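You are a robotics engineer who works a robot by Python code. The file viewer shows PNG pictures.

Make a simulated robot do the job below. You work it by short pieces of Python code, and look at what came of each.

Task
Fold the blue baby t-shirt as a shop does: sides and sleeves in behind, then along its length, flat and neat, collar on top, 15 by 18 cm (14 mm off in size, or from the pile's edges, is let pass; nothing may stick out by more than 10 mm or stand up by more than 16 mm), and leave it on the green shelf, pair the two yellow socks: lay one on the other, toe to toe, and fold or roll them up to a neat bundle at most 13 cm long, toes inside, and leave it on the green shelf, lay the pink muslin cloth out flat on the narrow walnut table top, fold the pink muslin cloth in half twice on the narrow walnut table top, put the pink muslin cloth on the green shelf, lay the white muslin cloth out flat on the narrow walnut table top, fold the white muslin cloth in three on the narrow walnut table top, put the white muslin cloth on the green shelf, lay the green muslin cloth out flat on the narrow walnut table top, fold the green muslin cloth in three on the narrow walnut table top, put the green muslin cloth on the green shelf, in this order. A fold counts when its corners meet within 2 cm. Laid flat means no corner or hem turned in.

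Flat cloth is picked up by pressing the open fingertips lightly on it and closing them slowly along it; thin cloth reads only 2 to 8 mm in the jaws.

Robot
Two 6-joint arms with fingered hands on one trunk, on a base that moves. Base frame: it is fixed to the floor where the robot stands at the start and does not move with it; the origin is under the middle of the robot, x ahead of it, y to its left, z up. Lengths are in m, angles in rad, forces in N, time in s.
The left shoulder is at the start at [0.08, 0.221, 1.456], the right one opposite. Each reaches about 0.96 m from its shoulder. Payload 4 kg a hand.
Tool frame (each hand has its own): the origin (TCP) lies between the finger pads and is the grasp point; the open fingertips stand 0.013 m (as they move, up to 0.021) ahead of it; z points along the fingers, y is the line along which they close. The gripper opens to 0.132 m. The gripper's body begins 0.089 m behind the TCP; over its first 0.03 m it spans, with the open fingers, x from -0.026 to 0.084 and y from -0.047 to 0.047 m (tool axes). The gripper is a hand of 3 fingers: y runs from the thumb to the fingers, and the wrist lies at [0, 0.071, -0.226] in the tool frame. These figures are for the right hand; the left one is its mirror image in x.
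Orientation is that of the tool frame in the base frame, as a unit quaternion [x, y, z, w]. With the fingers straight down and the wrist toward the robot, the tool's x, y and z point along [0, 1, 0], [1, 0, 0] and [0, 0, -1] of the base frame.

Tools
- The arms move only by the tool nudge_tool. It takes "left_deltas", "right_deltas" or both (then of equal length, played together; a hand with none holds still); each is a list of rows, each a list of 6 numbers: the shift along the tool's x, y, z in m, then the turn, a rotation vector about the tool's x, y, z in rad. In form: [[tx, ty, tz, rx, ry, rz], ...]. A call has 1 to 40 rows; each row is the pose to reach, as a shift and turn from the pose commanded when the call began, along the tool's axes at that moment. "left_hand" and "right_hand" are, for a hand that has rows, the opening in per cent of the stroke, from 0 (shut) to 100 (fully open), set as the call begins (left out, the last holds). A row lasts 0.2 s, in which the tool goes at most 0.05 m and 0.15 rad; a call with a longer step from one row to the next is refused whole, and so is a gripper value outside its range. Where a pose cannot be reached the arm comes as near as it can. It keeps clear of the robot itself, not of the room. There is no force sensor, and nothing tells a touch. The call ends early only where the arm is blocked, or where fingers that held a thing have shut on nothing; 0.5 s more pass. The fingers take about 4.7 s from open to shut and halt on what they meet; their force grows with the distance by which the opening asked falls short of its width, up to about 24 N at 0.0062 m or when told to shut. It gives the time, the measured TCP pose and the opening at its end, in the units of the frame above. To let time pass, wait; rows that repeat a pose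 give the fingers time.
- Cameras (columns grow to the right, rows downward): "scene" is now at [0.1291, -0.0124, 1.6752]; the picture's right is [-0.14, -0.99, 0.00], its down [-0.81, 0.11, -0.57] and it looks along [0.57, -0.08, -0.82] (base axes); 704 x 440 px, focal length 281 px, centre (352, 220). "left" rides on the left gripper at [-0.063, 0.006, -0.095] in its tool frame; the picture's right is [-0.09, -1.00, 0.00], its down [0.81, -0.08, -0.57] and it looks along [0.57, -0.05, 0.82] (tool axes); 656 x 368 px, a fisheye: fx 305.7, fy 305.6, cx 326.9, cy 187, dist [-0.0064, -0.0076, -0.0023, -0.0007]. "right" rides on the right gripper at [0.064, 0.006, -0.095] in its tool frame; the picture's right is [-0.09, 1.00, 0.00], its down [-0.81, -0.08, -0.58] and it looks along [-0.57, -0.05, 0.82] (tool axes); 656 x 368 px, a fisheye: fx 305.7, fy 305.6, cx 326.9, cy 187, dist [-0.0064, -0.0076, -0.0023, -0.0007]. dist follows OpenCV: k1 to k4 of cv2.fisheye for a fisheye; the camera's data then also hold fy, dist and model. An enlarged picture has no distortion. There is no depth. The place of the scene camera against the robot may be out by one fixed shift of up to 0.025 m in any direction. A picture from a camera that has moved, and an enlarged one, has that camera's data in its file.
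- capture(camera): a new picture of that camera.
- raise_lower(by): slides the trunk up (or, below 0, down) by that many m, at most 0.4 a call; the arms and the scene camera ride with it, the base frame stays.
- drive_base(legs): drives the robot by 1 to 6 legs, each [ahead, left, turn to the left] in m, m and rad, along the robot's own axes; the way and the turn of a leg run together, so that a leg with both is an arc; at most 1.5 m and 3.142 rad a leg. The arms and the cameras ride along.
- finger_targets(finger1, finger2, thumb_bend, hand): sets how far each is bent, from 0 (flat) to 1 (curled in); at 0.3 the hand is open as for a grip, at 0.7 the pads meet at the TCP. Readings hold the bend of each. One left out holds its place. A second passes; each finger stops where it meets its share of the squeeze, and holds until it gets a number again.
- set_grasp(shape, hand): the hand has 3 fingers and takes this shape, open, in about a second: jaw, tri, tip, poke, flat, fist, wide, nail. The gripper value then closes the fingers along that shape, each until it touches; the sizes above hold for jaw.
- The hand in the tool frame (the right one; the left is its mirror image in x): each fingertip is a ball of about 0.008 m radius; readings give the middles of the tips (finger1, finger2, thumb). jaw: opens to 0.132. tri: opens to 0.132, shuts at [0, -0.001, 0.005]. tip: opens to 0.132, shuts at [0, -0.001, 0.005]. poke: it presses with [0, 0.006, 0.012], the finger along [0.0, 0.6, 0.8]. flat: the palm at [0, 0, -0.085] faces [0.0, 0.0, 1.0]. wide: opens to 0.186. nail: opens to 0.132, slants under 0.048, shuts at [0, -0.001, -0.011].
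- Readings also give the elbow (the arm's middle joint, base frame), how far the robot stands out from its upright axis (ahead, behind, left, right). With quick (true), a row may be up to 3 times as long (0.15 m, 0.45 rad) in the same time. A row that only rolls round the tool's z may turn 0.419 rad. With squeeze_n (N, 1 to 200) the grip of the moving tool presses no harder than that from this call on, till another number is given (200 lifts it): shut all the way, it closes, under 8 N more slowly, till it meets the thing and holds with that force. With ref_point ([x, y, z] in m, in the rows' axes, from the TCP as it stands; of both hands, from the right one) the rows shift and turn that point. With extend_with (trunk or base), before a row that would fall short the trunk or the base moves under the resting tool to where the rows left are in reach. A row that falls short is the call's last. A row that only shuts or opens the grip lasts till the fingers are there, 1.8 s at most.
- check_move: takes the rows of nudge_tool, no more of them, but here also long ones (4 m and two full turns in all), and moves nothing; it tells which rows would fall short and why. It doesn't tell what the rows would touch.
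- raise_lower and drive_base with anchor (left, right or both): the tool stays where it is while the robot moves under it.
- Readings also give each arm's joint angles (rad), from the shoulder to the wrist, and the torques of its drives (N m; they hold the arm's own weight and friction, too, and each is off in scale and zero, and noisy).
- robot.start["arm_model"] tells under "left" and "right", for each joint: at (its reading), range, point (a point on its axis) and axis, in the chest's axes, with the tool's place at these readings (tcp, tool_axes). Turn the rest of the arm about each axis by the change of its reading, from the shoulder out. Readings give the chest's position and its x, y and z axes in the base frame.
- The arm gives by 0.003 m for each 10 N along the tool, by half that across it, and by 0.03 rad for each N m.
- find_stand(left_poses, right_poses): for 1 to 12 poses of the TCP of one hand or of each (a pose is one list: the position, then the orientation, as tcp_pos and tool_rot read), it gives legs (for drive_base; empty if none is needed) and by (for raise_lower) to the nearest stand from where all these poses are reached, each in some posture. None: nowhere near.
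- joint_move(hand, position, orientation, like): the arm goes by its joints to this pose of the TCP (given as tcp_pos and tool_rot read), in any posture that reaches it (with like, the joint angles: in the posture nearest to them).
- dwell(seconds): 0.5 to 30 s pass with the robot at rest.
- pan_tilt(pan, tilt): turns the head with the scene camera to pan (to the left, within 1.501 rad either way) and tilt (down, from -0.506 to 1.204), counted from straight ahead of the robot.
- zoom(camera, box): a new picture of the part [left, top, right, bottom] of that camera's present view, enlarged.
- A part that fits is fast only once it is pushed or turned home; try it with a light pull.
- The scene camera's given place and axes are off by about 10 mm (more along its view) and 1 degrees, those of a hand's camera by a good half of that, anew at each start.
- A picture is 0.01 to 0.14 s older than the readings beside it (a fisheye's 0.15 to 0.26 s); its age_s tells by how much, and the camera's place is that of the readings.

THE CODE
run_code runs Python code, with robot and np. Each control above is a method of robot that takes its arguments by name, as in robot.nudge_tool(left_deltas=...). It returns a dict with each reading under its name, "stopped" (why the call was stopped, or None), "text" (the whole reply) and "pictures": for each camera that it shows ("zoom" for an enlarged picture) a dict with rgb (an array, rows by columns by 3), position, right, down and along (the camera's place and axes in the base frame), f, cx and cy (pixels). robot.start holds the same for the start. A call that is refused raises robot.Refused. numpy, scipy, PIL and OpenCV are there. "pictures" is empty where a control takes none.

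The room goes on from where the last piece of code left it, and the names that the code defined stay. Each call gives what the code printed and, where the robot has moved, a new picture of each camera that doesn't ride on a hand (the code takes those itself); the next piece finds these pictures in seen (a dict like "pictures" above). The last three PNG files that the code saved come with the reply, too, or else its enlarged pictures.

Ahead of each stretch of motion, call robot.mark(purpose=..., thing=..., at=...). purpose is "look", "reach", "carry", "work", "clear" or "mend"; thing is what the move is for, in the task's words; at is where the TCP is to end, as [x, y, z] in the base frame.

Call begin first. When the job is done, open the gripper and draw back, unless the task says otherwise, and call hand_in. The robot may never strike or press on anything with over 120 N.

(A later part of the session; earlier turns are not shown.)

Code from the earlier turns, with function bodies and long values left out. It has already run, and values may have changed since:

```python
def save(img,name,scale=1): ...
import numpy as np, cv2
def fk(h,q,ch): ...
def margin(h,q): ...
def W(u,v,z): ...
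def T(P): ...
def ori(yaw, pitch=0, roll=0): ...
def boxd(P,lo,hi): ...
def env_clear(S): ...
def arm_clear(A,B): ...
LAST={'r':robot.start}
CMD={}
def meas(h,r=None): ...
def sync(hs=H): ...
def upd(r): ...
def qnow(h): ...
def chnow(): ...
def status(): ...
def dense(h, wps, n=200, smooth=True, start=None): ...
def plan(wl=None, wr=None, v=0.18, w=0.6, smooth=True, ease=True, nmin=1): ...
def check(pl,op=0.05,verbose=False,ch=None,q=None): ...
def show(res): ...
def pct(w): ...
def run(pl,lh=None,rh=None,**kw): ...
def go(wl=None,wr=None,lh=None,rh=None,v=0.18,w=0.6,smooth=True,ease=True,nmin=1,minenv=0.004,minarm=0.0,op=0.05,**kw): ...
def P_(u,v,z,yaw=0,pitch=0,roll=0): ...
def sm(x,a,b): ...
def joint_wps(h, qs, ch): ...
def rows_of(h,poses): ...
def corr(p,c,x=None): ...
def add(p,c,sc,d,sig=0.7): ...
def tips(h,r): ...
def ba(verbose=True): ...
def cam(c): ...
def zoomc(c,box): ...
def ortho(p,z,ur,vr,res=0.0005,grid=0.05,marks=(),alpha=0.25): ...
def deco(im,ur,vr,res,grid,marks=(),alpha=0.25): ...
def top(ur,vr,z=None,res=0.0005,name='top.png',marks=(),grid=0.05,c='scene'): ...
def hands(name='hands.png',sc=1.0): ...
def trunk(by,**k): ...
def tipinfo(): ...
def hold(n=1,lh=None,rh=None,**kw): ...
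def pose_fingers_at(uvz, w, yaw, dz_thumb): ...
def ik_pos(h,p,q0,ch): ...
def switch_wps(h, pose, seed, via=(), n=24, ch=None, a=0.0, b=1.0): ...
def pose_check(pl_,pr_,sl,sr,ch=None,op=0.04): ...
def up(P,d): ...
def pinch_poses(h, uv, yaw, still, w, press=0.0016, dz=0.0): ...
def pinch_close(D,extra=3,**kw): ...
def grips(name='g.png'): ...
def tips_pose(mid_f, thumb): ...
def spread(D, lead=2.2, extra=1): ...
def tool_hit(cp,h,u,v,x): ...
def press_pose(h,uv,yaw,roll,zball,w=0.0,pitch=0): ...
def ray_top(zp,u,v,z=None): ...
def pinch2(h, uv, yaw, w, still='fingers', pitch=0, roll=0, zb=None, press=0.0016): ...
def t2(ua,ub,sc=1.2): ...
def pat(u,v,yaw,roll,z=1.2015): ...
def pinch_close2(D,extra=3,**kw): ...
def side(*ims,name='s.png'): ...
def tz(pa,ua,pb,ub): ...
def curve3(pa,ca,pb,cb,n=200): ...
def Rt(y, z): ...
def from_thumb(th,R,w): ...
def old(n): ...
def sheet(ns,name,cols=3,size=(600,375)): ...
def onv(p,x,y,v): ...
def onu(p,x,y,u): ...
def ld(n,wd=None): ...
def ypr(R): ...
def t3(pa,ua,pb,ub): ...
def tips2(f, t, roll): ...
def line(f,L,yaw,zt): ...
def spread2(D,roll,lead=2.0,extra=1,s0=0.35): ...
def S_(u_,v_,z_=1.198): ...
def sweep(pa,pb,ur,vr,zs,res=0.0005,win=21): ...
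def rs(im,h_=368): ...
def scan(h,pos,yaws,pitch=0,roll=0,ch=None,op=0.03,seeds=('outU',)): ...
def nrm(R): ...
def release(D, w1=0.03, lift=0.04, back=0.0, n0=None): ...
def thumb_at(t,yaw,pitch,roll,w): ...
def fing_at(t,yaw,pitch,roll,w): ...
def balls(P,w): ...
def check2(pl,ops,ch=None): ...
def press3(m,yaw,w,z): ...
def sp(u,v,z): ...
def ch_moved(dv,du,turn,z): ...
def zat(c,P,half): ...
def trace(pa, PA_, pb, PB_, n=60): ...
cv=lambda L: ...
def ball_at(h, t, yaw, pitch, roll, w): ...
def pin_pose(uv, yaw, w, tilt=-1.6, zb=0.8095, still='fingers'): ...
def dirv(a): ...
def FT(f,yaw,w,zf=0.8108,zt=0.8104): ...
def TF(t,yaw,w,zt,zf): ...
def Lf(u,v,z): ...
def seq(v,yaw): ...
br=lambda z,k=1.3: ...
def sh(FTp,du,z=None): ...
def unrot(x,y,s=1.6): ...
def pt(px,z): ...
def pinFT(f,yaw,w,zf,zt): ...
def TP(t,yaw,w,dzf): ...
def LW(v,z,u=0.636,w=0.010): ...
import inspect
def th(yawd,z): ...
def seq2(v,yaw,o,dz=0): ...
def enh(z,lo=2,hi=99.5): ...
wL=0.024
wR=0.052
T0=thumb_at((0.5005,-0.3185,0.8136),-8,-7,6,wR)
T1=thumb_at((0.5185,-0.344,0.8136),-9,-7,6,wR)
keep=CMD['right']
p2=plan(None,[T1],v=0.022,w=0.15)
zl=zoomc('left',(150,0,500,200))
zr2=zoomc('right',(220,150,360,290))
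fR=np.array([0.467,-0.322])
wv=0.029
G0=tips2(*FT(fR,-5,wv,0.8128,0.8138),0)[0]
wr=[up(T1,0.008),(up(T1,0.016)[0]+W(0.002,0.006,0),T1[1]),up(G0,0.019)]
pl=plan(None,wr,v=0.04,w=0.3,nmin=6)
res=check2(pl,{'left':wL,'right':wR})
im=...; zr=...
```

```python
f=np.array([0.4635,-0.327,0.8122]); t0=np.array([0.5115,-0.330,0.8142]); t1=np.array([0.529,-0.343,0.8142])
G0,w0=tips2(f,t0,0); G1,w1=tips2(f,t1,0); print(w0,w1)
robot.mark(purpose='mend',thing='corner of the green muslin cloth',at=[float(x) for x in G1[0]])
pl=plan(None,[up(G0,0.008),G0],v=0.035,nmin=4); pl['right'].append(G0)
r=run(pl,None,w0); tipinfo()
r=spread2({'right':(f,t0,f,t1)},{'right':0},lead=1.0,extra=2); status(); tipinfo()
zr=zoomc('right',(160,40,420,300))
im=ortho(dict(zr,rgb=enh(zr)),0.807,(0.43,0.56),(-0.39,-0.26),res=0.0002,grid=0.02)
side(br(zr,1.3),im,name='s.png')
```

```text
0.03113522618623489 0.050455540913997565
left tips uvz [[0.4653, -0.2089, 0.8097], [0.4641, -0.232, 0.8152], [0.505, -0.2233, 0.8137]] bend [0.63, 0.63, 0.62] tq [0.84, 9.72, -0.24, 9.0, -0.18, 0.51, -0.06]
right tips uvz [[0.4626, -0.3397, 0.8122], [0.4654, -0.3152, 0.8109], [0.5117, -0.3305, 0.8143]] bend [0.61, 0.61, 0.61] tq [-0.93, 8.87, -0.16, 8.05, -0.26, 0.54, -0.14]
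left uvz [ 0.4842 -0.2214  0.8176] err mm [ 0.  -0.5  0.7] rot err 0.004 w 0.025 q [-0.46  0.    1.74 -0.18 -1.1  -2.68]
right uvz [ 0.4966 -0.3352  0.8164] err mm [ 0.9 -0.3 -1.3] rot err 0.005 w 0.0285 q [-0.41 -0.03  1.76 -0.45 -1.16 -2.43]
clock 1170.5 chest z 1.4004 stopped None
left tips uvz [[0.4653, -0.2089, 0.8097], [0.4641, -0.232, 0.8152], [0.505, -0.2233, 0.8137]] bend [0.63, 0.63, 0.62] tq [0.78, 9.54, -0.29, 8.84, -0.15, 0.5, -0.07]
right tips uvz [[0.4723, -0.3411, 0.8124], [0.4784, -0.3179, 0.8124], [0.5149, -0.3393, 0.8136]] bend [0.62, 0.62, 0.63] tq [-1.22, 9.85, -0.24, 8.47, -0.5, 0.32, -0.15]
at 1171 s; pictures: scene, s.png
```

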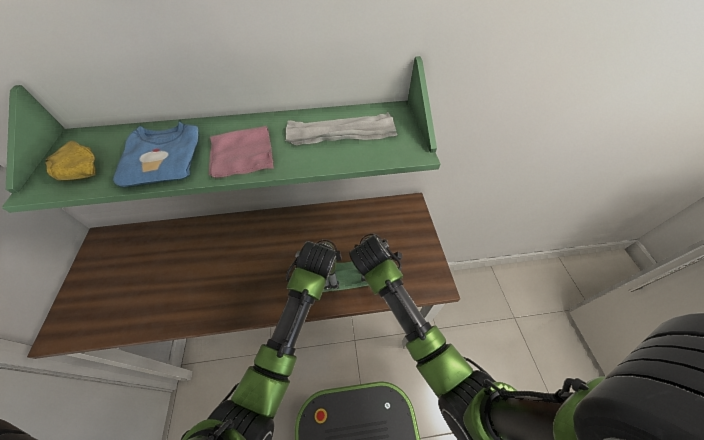

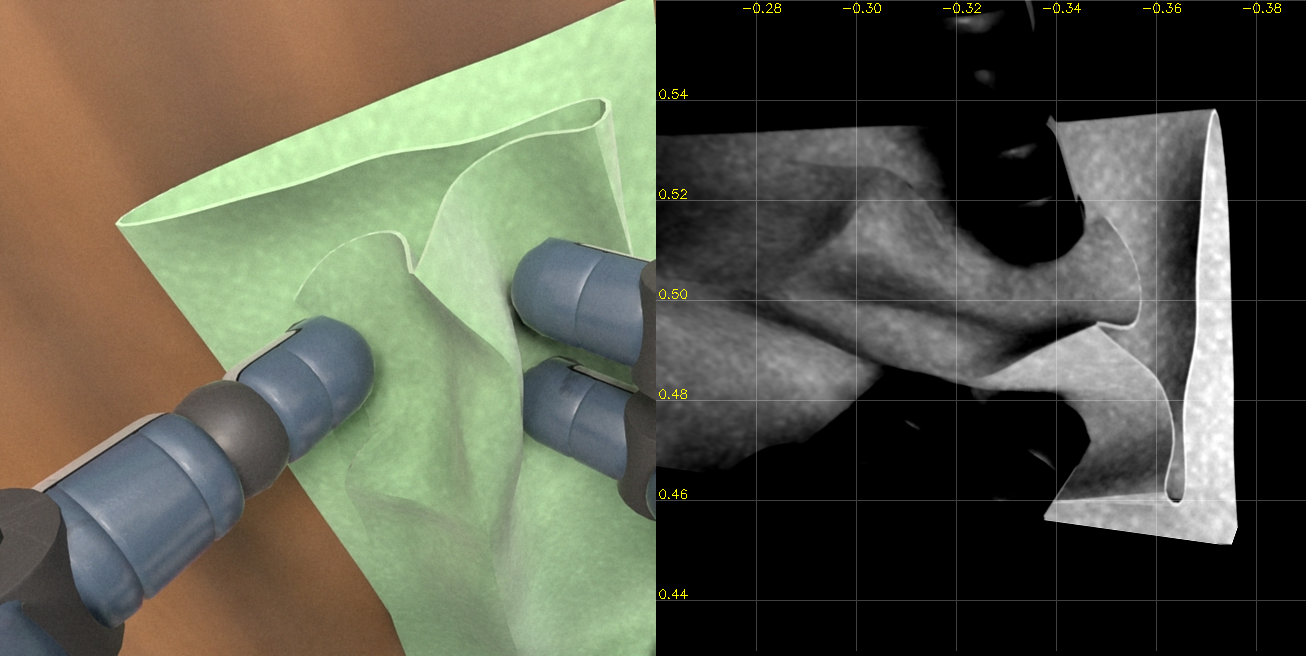

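```python
print(LAST['r']['text'][:2500])
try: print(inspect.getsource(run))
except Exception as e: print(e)
import glob
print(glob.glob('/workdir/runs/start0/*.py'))
```

```text
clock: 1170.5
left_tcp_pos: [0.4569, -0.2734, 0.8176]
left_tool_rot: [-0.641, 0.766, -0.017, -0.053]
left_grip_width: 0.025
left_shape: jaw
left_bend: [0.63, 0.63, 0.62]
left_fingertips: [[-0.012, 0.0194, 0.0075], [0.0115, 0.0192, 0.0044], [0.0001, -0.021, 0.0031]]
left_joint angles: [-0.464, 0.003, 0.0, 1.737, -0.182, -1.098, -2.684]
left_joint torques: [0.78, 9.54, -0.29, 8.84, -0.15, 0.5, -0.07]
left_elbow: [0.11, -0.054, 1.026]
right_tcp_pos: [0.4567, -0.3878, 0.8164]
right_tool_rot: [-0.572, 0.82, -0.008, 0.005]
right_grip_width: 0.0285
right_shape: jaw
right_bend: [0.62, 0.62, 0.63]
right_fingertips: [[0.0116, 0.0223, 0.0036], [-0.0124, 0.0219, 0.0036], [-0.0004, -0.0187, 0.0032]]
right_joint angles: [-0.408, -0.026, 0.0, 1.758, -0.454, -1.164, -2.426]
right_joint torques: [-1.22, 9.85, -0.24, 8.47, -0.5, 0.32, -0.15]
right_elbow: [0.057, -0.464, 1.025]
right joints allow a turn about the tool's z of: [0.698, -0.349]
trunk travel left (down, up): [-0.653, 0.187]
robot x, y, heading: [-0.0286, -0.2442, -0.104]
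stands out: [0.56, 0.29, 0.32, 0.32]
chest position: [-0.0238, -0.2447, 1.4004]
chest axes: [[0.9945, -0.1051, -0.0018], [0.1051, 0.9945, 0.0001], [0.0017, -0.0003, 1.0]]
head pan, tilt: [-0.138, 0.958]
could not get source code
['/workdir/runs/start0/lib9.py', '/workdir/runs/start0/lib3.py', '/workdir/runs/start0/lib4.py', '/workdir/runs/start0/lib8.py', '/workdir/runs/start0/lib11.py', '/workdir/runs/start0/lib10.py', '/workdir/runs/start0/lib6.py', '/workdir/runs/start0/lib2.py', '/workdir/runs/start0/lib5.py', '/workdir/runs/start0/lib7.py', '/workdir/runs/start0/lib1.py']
at 1171 s; pictures: none, as the robot has not moved
```

```python
f0=np.array([0.4748,-0.3295,0.8134]); t0=np.array([0.5185,-0.3398,0.8146]); f1=np.array([0.4670,-0.3280,0.8132]); t1=np.array([0.534,-0.3465,0.8144])
print(tips2(f0,t0,0)[1],tips2(f1,t1,0)[1],np.round(T(tips2(f0,t0,0)[0][0]),4),np.round(T(tips2(f1,t1,0)[0][0]),4))
r=spread2({'right':(f0,t0,f1,t1)},{'right':0},lead=0.3,extra=2); status(); tipinfo()
zr=zoomc('right',(160,40,420,300))
im=ortho(dict(zr,rgb=enh(zr)),0.807,(0.43,0.56),(-0.39,-0.26),res=0.0002,grid=0.02)
side(br(zr,1.3),im,name='s.png')
```

```text
0.02791347236631781 0.05251755174054966 [ 0.4961 -0.3345  0.8185] [ 0.5    -0.3371  0.8183]
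left uvz [ 0.4842 -0.2214  0.8176] err mm [ 0.  -0.5  0.7] rot err 0.004 w 0.025 q [-0.46  0.    1.74 -0.18 -1.1  -2.68]
right uvz [ 0.5006 -0.3372  0.8173] err mm [ 0.6 -0.1 -1. ] rot err 0.008 w 0.0522 q [-0.4  -0.01  1.74 -0.45 -1.19 -2.41]
clock 1172.3 chest z 1.4004 stopped None
left tips uvz [[0.4653, -0.2089, 0.8097], [0.4641, -0.232, 0.8152], [0.505, -0.2233, 0.8137]] bend [0.63, 0.63, 0.62] tq [0.64, 9.6, -0.16, 9.05, -0.16, 0.49, -0.07]
right tips uvz [[0.4639, -0.3397, 0.8122], [0.4702, -0.3163, 0.8126], [0.5341, -0.3469, 0.813]] bend [0.54, 0.54, 0.54] tq [-1.35, 11.02, 0.26, 8.83, -0.51, 0.23, -0.1]
at 1172 s; pictures: scene, s.png
```

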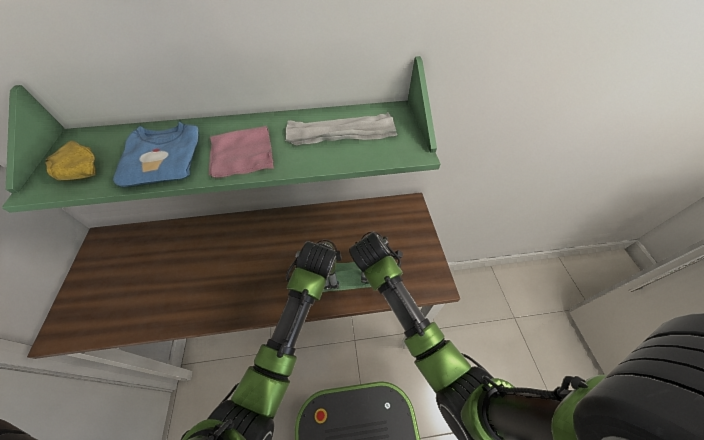

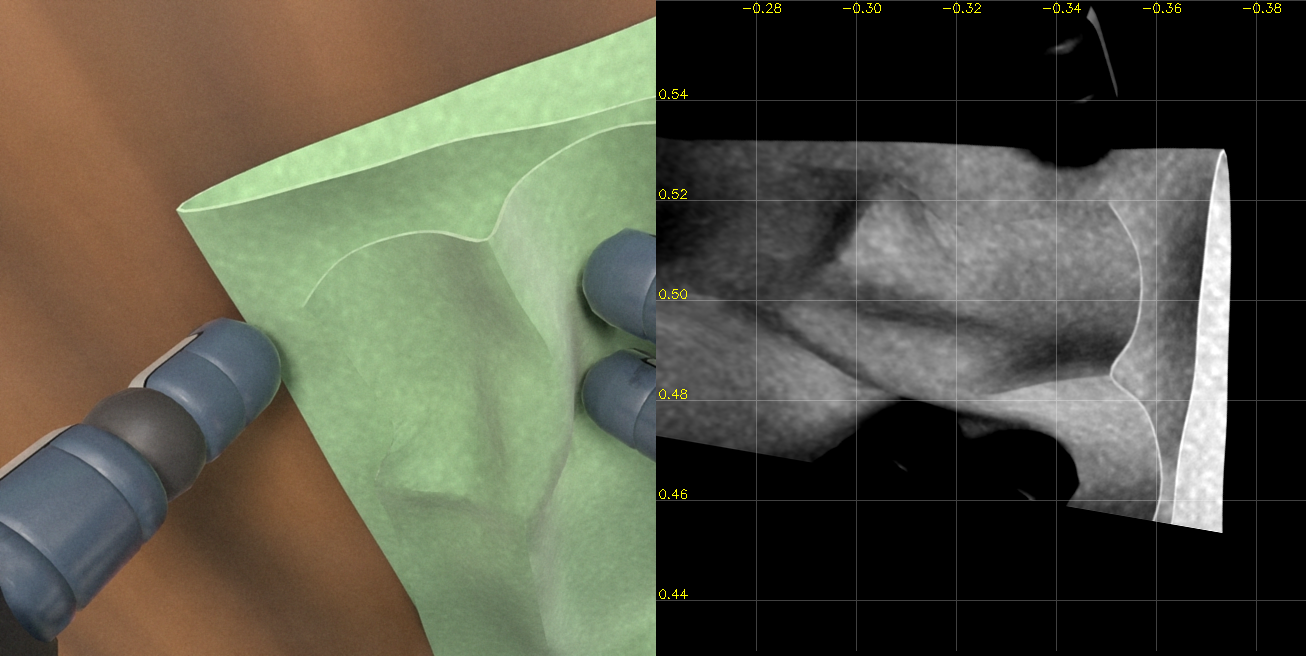

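```python
robot.mark(purpose='clear',thing='green muslin cloth',at=[float(x) for x in W(0.49,-0.14,0.855)])
pL=CMD['left'];pR=CMD['right']
wl=[up(pL,0.014),P_(0.484,-0.19,0.848,0,0,-3),P_(0.485,-0.135,0.852,2,0,0)]
wr=[up(pR,0.012),P_(0.496,-0.338,0.843,-8,0,0),P_(0.488,-0.338,0.852,-4,0,0)]
r=go(wl,wr,v=0.09); status()
a,b=hands(sc=1.2)
zl=zoomc('left',(200,10,480,290)); zr=zoomc('right',(180,10,460,290))
o1=ortho(dict(zl,rgb=br(zl,1.6)),0.807,(0.43,0.57),(-0.22,-0.08),res=0.00022,grid=0.02); o2=ortho(dict(zr,rgb=enh(zr)),0.807,(0.43,0.57),(-0.39,-0.25),res=0.00022,grid=0.02)
side(o1,o2,name='s.png')
top((0.40,0.62),(-0.44,-0.04),res=0.0004)
```

```text
left uvz [ 0.4849 -0.1352  0.8521] err mm [-0.1 -0.2  0.1] rot err 0.005 w 0.025 q [-0.33 -0.07  1.91 -0.25 -1.19 -2.76]
right uvz [ 0.4895 -0.3383  0.8507] err mm [ 1.5 -0.3 -1.3] rot err 0.006 w 0.052 q [-0.38 -0.04  1.88 -0.31 -1.2  -2.67]
clock 1174.5 chest z 1.4004 stopped None
at 1175 s; pictures: scene, hands.png, s.png, top.png
```

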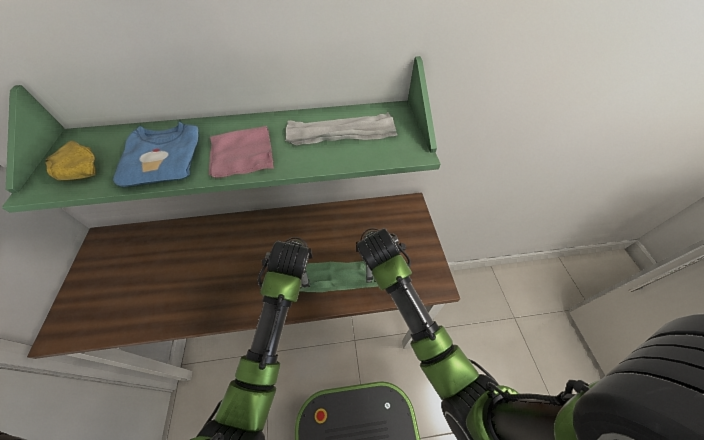

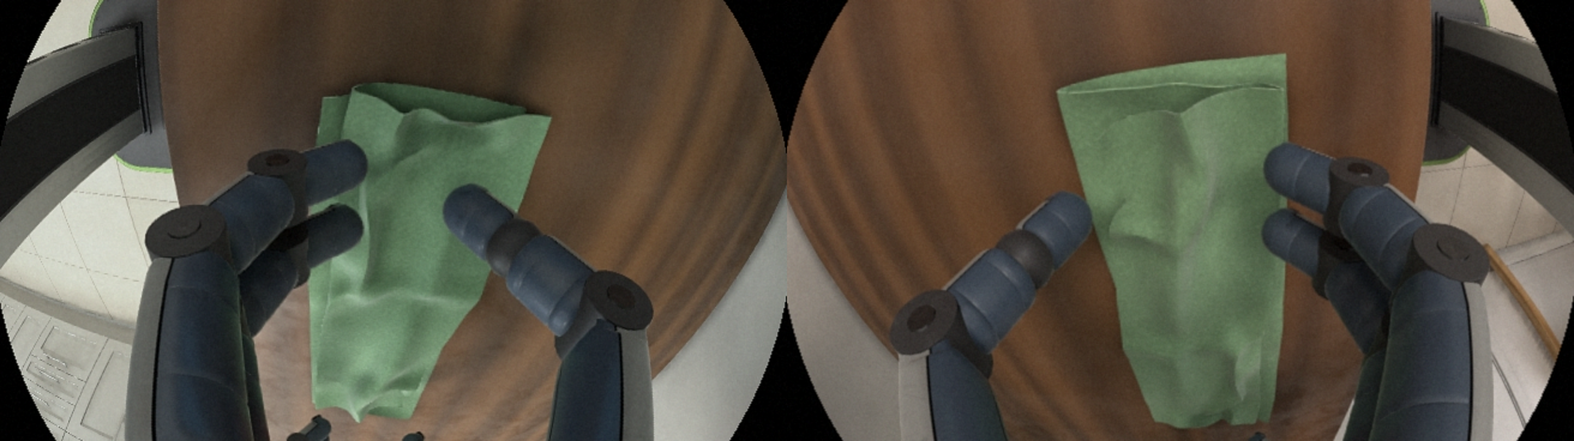

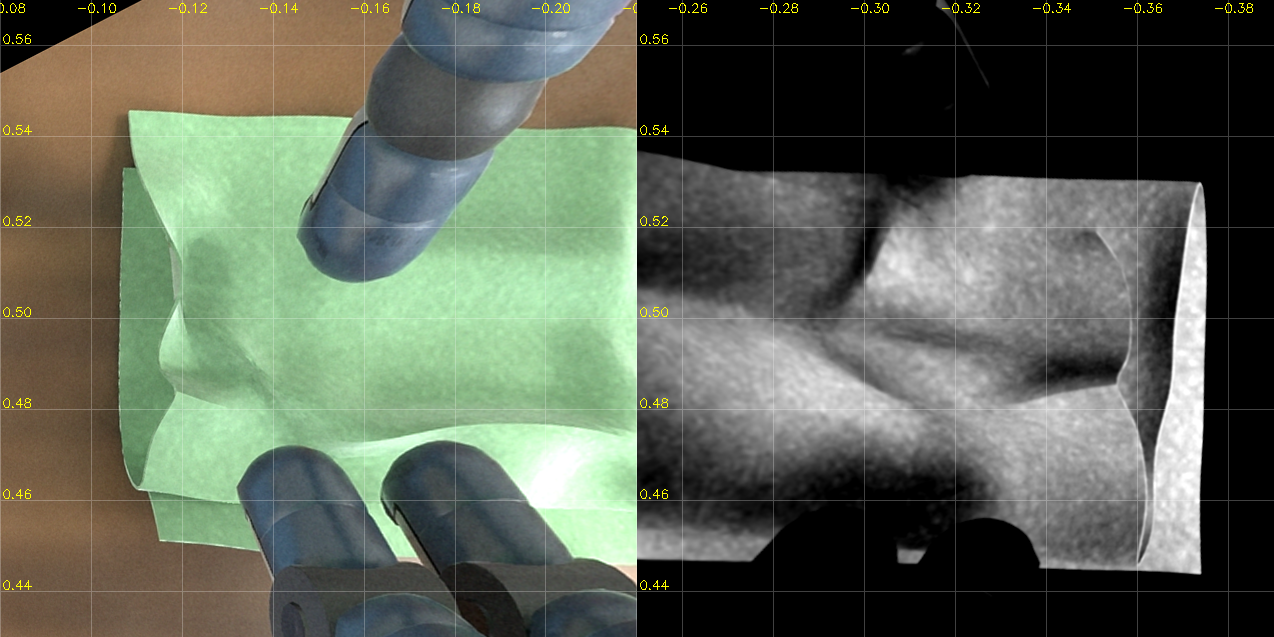

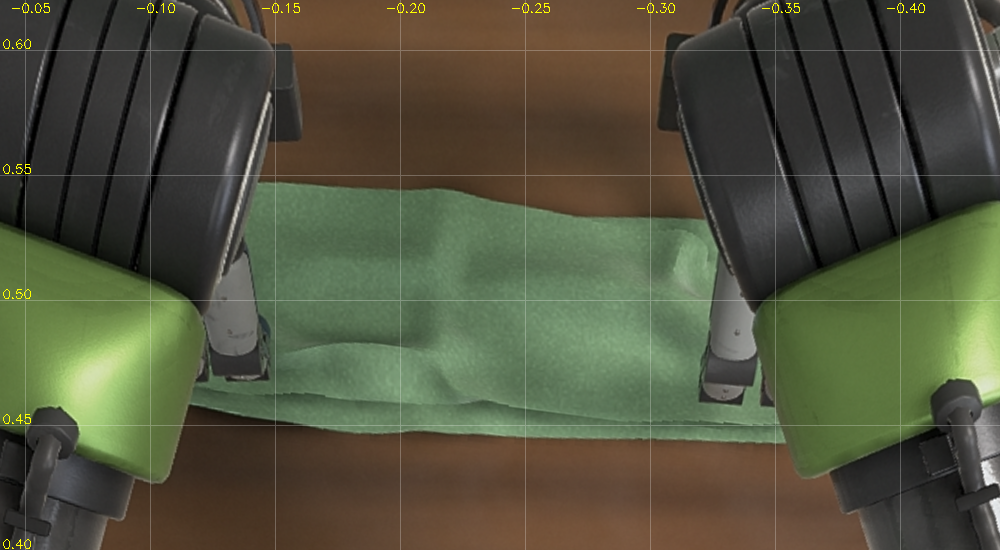

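```python
wL=0.020
PL=tips2(*FT(np.array([0.489,-0.172]),0,wL,0.8120,0.8112),0)[0]
f=np.array([0.4565,-0.338,0.8130]); t0=np.array([0.5045,-0.3365,0.8134]); t1=np.array([0.5215,-0.349,0.8134])
G0,w0=tips2(f,t0,0); G1,w1=tips2(f,t1,0); print(w0,w1)
robot.mark(purpose='mend',thing='corner of the green muslin cloth',at=[float(x) for x in G0[0]])
pl=plan([up(PL,0.016),PL],[up(G0,0.018),up(G0,0.008)],v=0.05,nmin=6); res=check2(pl,{'left':wL,'right':0.04})
r=run(pl,wL,w0); status(); tipinfo()
zr=zoomc('right',(180,40,440,300))
im=ortho(dict(zr,rgb=enh(zr)),0.807,(0.43,0.56),(-0.39,-0.26),res=0.0002,grid=0.02,marks=[t0[:2],f[:2]])
side(br(zr,1.3),im,name='s.png')
```

```text
0.031025097605314626 0.04892541239916513
ik 0.0 mar 0.22 (0.02, 'fing', 'table', 'left', 8) (0.064, 'wrist', 'wrist', 4) 9 {'left': [-0.38, 0.04, 1.69, -0.25, -1.13, -2.73], 'right': [-0.36, -0.07, 1.83, -0.23, -1.12, -2.77]}
left uvz [ 0.5073 -0.1723  0.8165] err mm [ 0.  -0.3  0.4] rot err 0.003 w 0.0198 q [-0.39  0.03  1.7  -0.26 -1.13 -2.72]
right uvz [ 0.4807 -0.3372  0.8243] err mm [ 0.7  0.  -1.4] rot err 0.009 w 0.0306 q [-0.37 -0.08  1.84 -0.25 -1.12 -2.76]
clock 1176.8 chest z 1.4004 stopped None
left tips uvz [[0.4899, -0.1602, 0.8121], [0.489, -0.1846, 0.8129], [0.5262, -0.1724, 0.8121]] bend [0.64, 0.64, 0.64] tq [0.84, 9.42, -0.16, 8.53, -0.32, 0.56, -0.06]
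right tips uvz [[0.4583, -0.3504, 0.8198], [0.4568, -0.3261, 0.82], [0.5048, -0.3376, 0.82]] bend [0.61, 0.61, 0.61] tq [-1.13, 9.03, -0.13, 8.71, -0.43, 0.49, -0.06]
at 1177 s; pictures: scene, s.png
```

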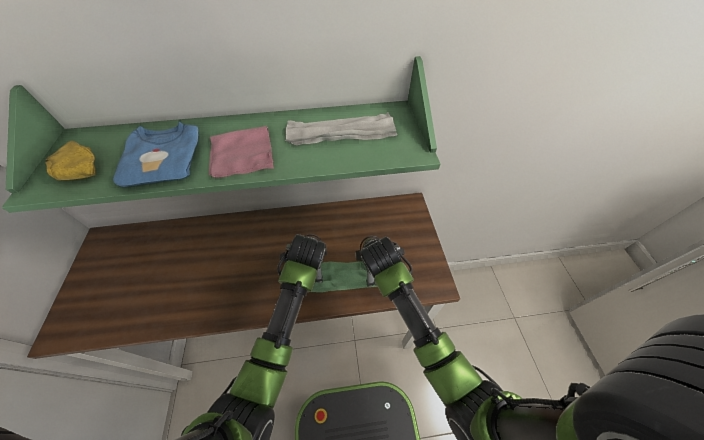

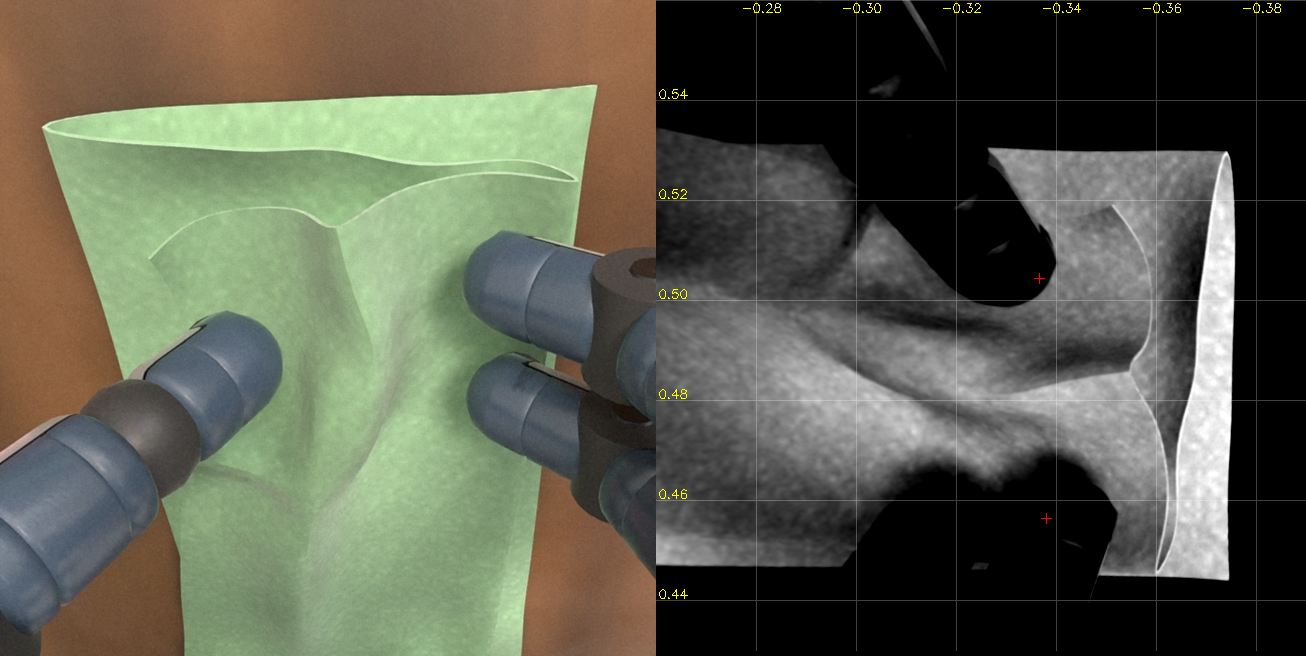

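```python
f=np.array([0.4535,-0.338,0.8132]); t0=np.array([0.5012,-0.3365,0.8132]); t1=np.array([0.5195,-0.349,0.8132])
G0,w0=tips2(f,t0,0)
pl=plan(None,[G0],v=0.03,nmin=3); r=run(pl); tipinfo()
r=spread2({'right':(f,t0,f,t1)},{'right':0},lead=0.4,extra=2); status(); tipinfo()
zr=zoomc('right',(160,40,420,300))
im=ortho(dict(zr,rgb=enh(zr)),0.807,(0.43,0.56),(-0.39,-0.26),res=0.0002,grid=0.02)
side(br(zr,1.3),im,name='s.png')
```

```text
left tips uvz [[0.4897, -0.1602, 0.8124], [0.4888, -0.1846, 0.8133], [0.526, -0.1724, 0.8126]] bend [0.64, 0.64, 0.65] tq [1.01, 9.63, -0.37, 7.89, -0.23, 0.48, -0.09]
right tips uvz [[0.4553, -0.3509, 0.8128], [0.4538, -0.3266, 0.8131], [0.5027, -0.3372, 0.8131]] bend [0.61, 0.61, 0.61] tq [-1.32, 7.29, 0.01, 8.23, -0.19, 0.28, -0.03]
left uvz [ 0.5073 -0.1723  0.8171] err mm [ 0.  -0.3  1. ] rot err 0.006 w 0.0186 q [-0.39  0.03  1.7  -0.26 -1.13 -2.72]
right uvz [ 0.4873 -0.3435  0.8171] err mm [ 1.2 -0.1 -0.6] rot err 0.005 w 0.0502 q [-0.37 -0.05  1.79 -0.37 -1.15 -2.54]
clock 1179.7 chest z 1.4004 stopped None
left tips uvz [[0.4899, -0.1602, 0.8126], [0.489, -0.1846, 0.8135], [0.5262, -0.1721, 0.8111]] bend [0.64, 0.64, 0.64] tq [0.82, 8.95, -0.27, 7.94, -0.27, 0.3, -0.11]
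right tips uvz [[0.4526, -0.3499, 0.8129], [0.4564, -0.3261, 0.8124], [0.5214, -0.3493, 0.813]] bend [0.55, 0.55, 0.55] tq [-0.75, 7.83, 0.4, 7.34, -0.3, -0.1, -0.14]
at 1180 s; pictures: scene, s.png
```

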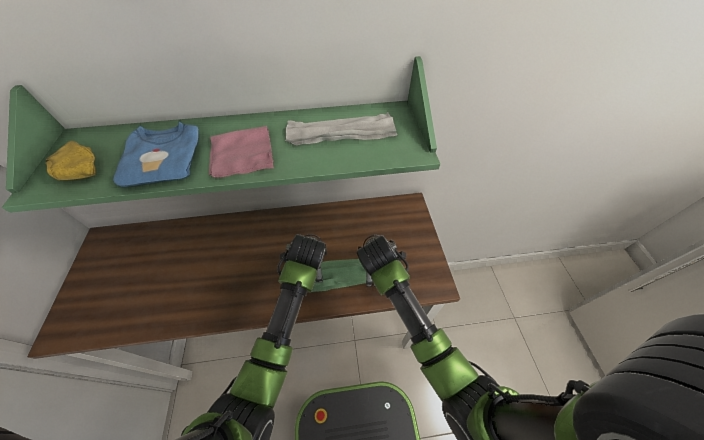

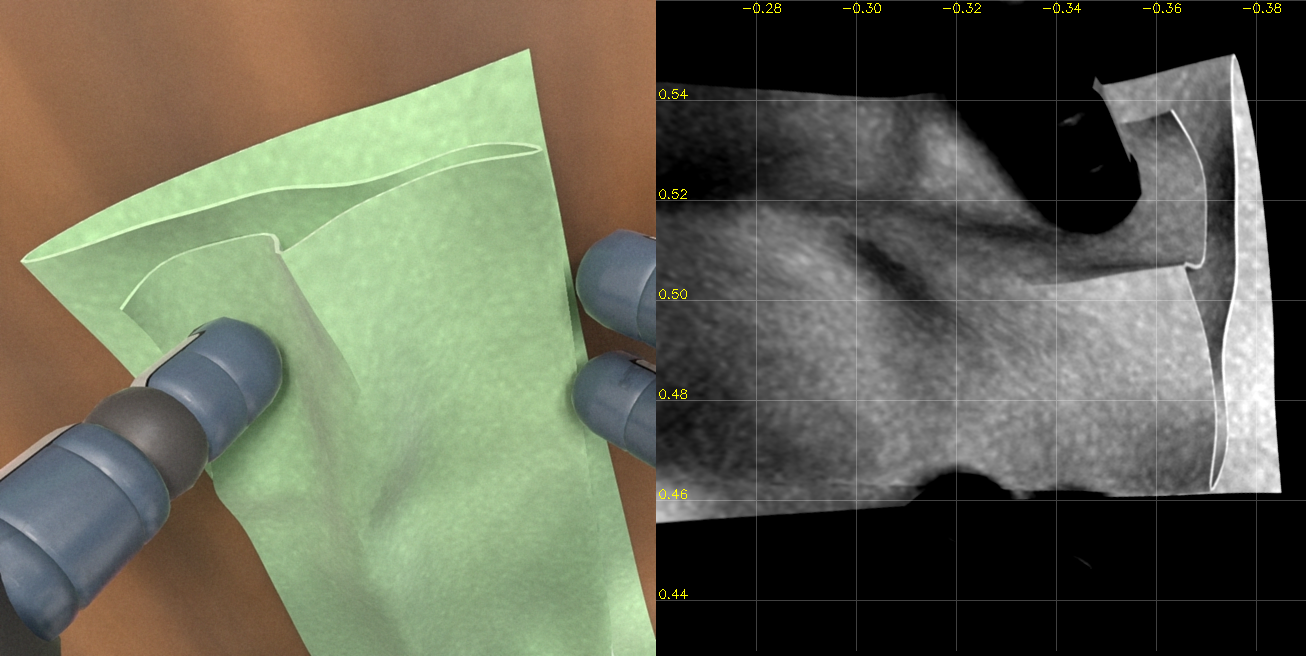

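```python
f=np.array([0.4725,-0.346,0.8124]); t0=np.array([0.5195,-0.347,0.8138])
G0,w0=tips2(f,t0,0); print(w0)
pR=CMD['right']
rows=[up(pR,0.005),(up(pR,0.011)[0]*0.7+up(G0,0.011)[0]*0.3,pR[1])]
pl=plan(None,[up(pR,0.007),up(G0,0.012)],v=0.03,w=0.25,nmin=6)
r=run(pl,None,w0); status(); tipinfo()
zr=zoomc('right',(180,40,440,300))
im=ortho(dict(zr,rgb=enh(zr)),0.807,(0.43,0.56),(-0.39,-0.26),res=0.0002,grid=0.02,marks=[t0[:2],f[:2]])
side(br(zr,1.3),im,name='s.png')
```

```text
0.03003147882004141
STOPPED stopped in row 7 (right hand): the held thing left the tool; the commanded pose is now the measured one
left uvz [ 0.5074 -0.1723  0.8169] err mm [ 0.1 -0.3  0.8] rot err 0.005 w 0.0189 q [-0.39  0.03  1.7  -0.26 -1.13 -2.72]
right uvz [ 0.4958 -0.3469  0.8283] err mm [0. 0. 0.] rot err 0.0 w 0.0259 q [-0.34 -0.05  1.82 -0.27 -1.11 -2.73]
clock 1181.6 chest z 1.4004 stopped stopped in row 7 (right hand): the held thing left the tool; the commanded pose is now the measured one
left tips uvz [[0.49, -0.1602, 0.8124], [0.4891, -0.1846, 0.8133], [0.5261, -0.1724, 0.8125]] bend [0.64, 0.64, 0.64] tq [0.76, 8.73, -0.35, 7.92, -0.16, 0.25, -0.09]
right tips uvz [[0.475, -0.358, 0.8232], [0.4749, -0.3344, 0.822], [0.5186, -0.3478, 0.8246]] bend [0.62, 0.62, 0.62] tq [-0.6, 9.45, -0.13, 8.74, -0.26, 0.55, -0.08]
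at 1182 s; pictures: scene, s.png
```

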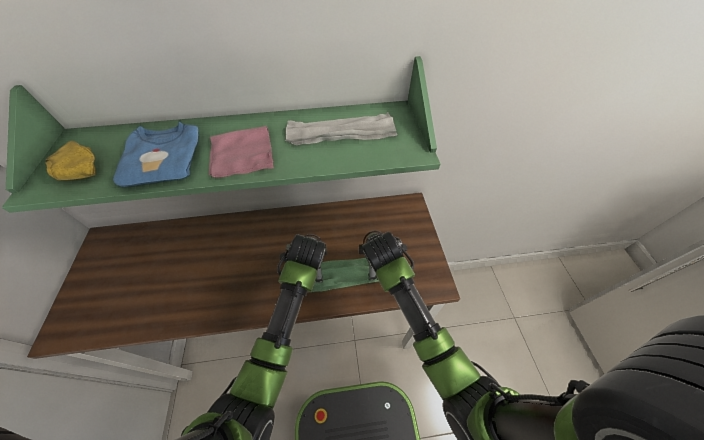

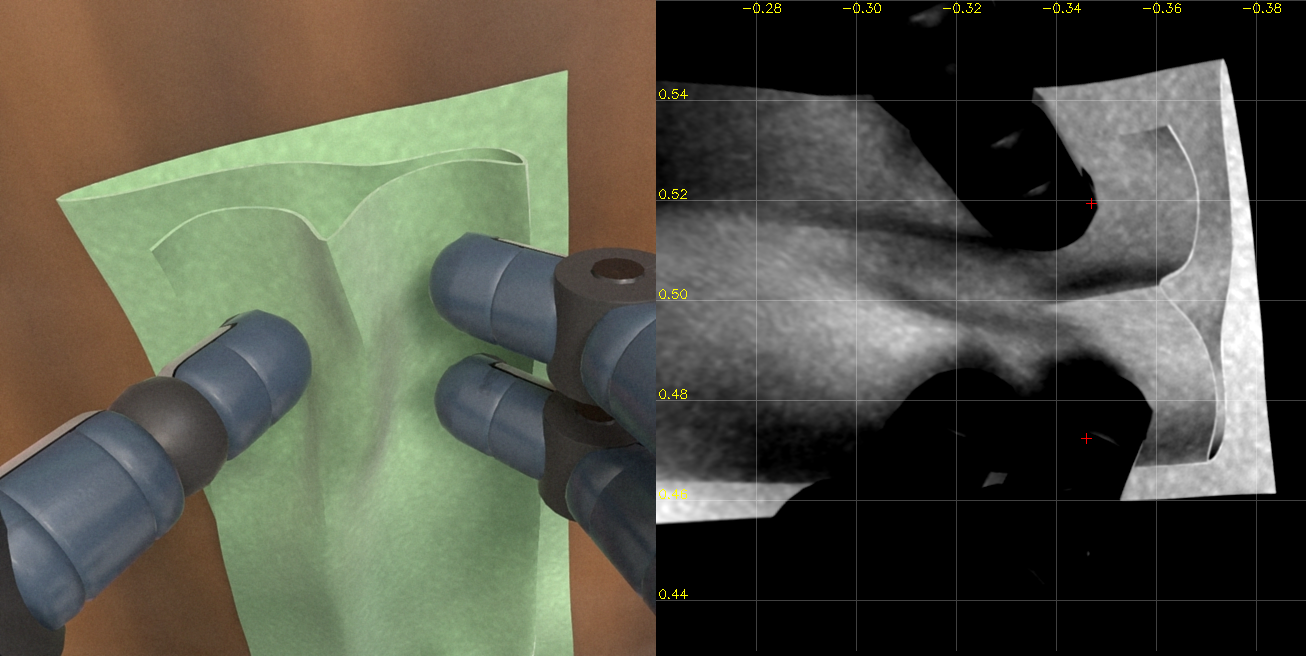

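```python
f0=np.array([0.4760,-0.346,0.8114]); t0=np.array([0.5190,-0.347,0.8128]); f1=np.array([0.4625,-0.345,0.8114]); t1=np.array([0.5225,-0.3505,0.8128])
# CMD is the measured pose after the stop; the hand sags about 1 mm below what is asked
for x in (f0,t0,f1,t1): x[2]+=0.0010
G0,w0=tips2(f0,t0,0); print(w0,tips2(f1,t1,0)[1])
pl=plan(None,[G0],v=0.03,nmin=4); r=run(pl); tipinfo()
r=spread2({'right':(f0,t0,f1,t1)},{'right':0},lead=0.4,extra=2); status(); tipinfo()
zr=zoomc('right',(160,40,420,300))
im=ortho(dict(zr,rgb=enh(zr)),0.807,(0.43,0.56),(-0.39,-0.26),res=0.0002,grid=0.02)
side(br(zr,1.3),im,name='s.png')
```

```text
0.02603440484077829 0.0432678189417868
left tips uvz [[0.4898, -0.1602, 0.8129], [0.4889, -0.1846, 0.8138], [0.5259, -0.1724, 0.813]] bend [0.64, 0.64, 0.64] tq [0.71, 10.18, -0.24, 8.76, -0.24, 0.5, -0.08]
right tips uvz [[0.4744, -0.3581, 0.8126], [0.4748, -0.3336, 0.8121], [0.522, -0.3478, 0.8139]] bend [0.61, 0.61, 0.61] tq [-1.12, 9.09, -0.21, 8.37, -0.37, 0.47, -0.08]
left uvz [ 0.5072 -0.1723  0.8173] err mm [-0.1 -0.3  1.2] rot err 0.005 w 0.0187 q [-0.39  0.03  1.71 -0.26 -1.13 -2.72]
right uvz [ 0.4921 -0.3479  0.818 ] err mm [ 0.1 -0.2  0.4] rot err 0.002 w 0.0419 q [-0.35 -0.06  1.8  -0.32 -1.1  -2.65]
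clock 1184.5 chest z 1.4004 stopped None
left tips uvz [[0.4898, -0.1602, 0.8128], [0.4889, -0.1846, 0.8137], [0.5259, -0.1724, 0.8129]] bend [0.64, 0.64, 0.64] tq [0.81, 10.12, -0.18, 8.91, -0.24, 0.46, -0.07]
right tips uvz [[0.4618, -0.3571, 0.8123], [0.4645, -0.3332, 0.8116], [0.5233, -0.351, 0.8147]] bend [0.57, 0.57, 0.57] tq [-1.1, 8.8, 0.66, 8.85, -0.4, 0.5, -0.08]
at 1185 s; pictures: scene, s.png
```

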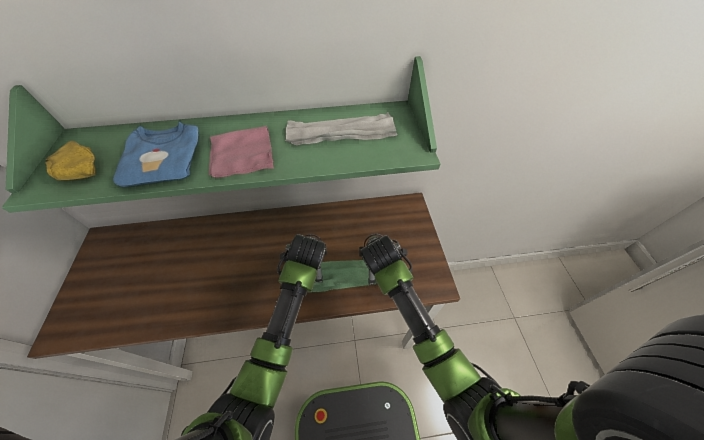

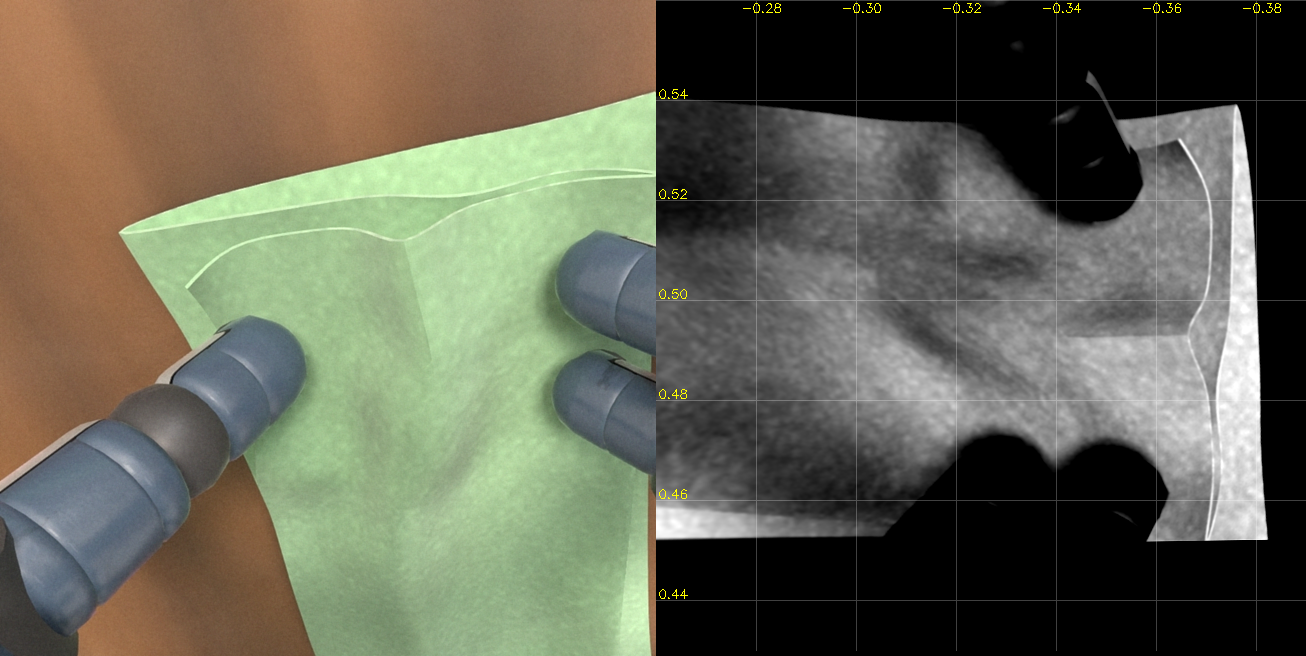

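```python
robot.dwell(seconds=1.0)
robot.mark(purpose='clear',thing='green muslin cloth',at=[float(x) for x in W(0.49,-0.245,0.855)])
pL=CMD['left'];pR=CMD['right']
wl=[up(pL,0.014),P_(0.50,-0.160,0.845,0,0,0),P_(0.494,-0.150,0.856,0,0,0)]
wr=[up(pR,0.014),P_(0.492,-0.342,0.845,-3,0,0),P_(0.492,-0.335,0.856,0,0,0)]
r=go(wl,wr,0.044,None,v=0.08); robot.dwell(seconds=1.0); status()
a,b=hands(sc=1.2)
zl=zoomc('left',(220,0,500,280)); zr=zoomc('right',(170,0,450,280))
o1=ortho(dict(zl,rgb=br(zl,1.5)),0.807,(0.43,0.57),(-0.22,-0.08),res=0.00022,grid=0.02); o2=ortho(dict(zr,rgb=enh(zr)),0.807,(0.43,0.57),(-0.40,-0.26),res=0.00022,grid=0.02)
side(o1,o2,name='s.png')
top((0.40,0.62),(-0.44,-0.04),res=0.0004)
```

```text
left uvz [ 0.4938 -0.1505  0.856 ] err mm [-0.2 -0.5  0. ] rot err 0.004 w 0.0426 q [-0.36 -0.04  1.89 -0.25 -1.19 -2.77]
right uvz [ 0.492  -0.3348  0.8559] err mm [ 0.   0.2 -0.1] rot err 0.003 w 0.0421 q [-0.37 -0.04  1.89 -0.26 -1.2  -2.75]
clock 1187.1 chest z 1.4004 stopped None
at 1188 s; pictures: scene, hands.png, s.png, top.png
```

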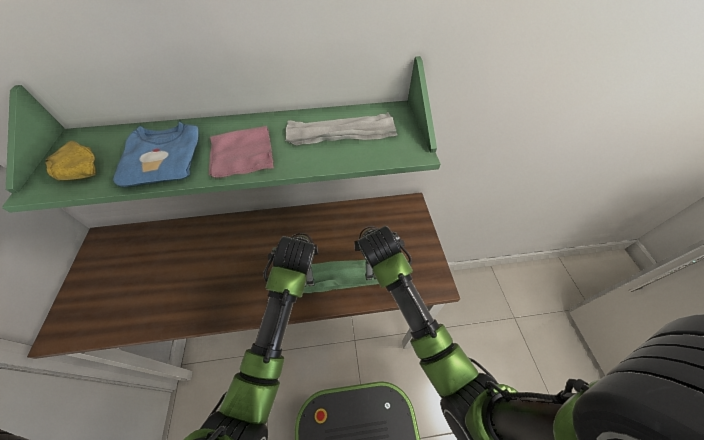

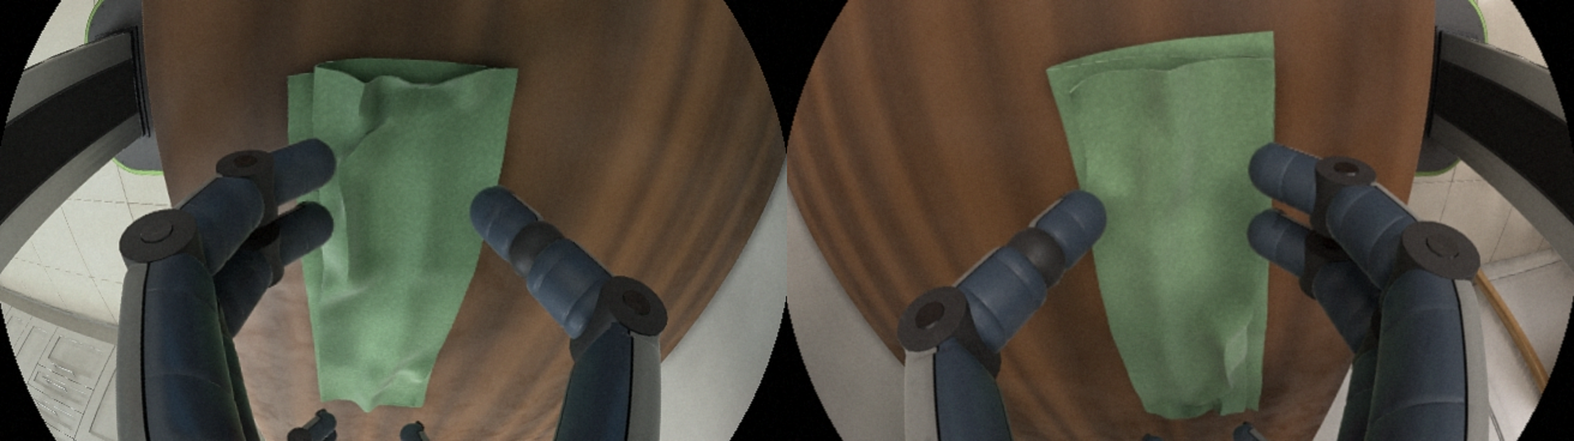

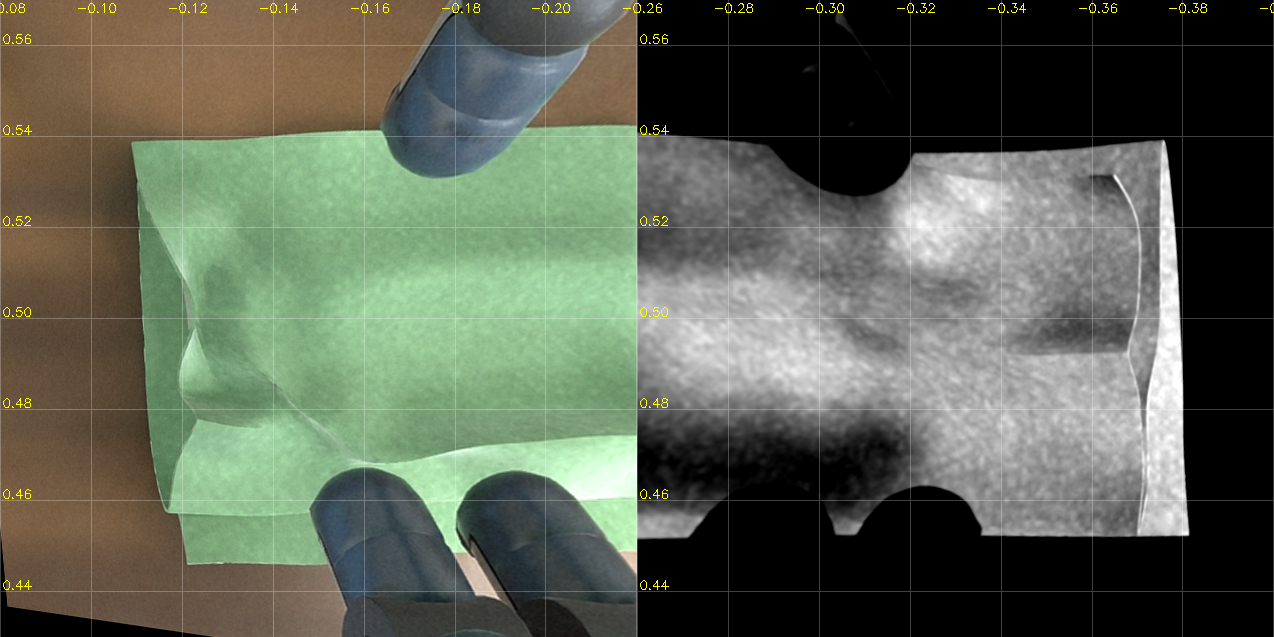

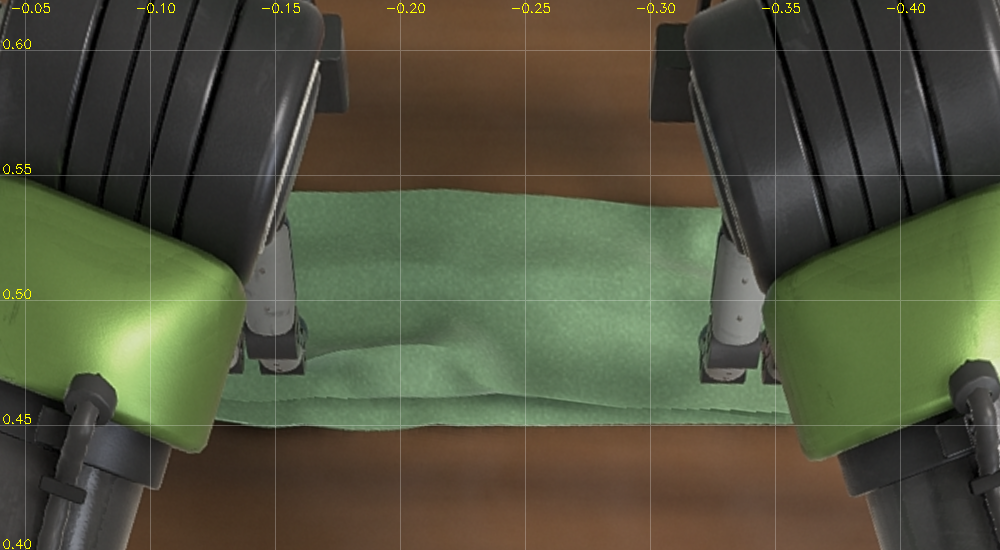

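```python
zl=zoomc('left',(230,20,450,200)); zr=zoomc('right',(280,270,410,368))
save(br(zl,1.6),'a.png'); save(br(zr,1.4),'b.png')
zs=zoomc('scene',(295,252,355,298)); save(br(zs,1.5),'c.png')
```

```text
at 1188 s; pictures: a.png, b.png, c.png
```

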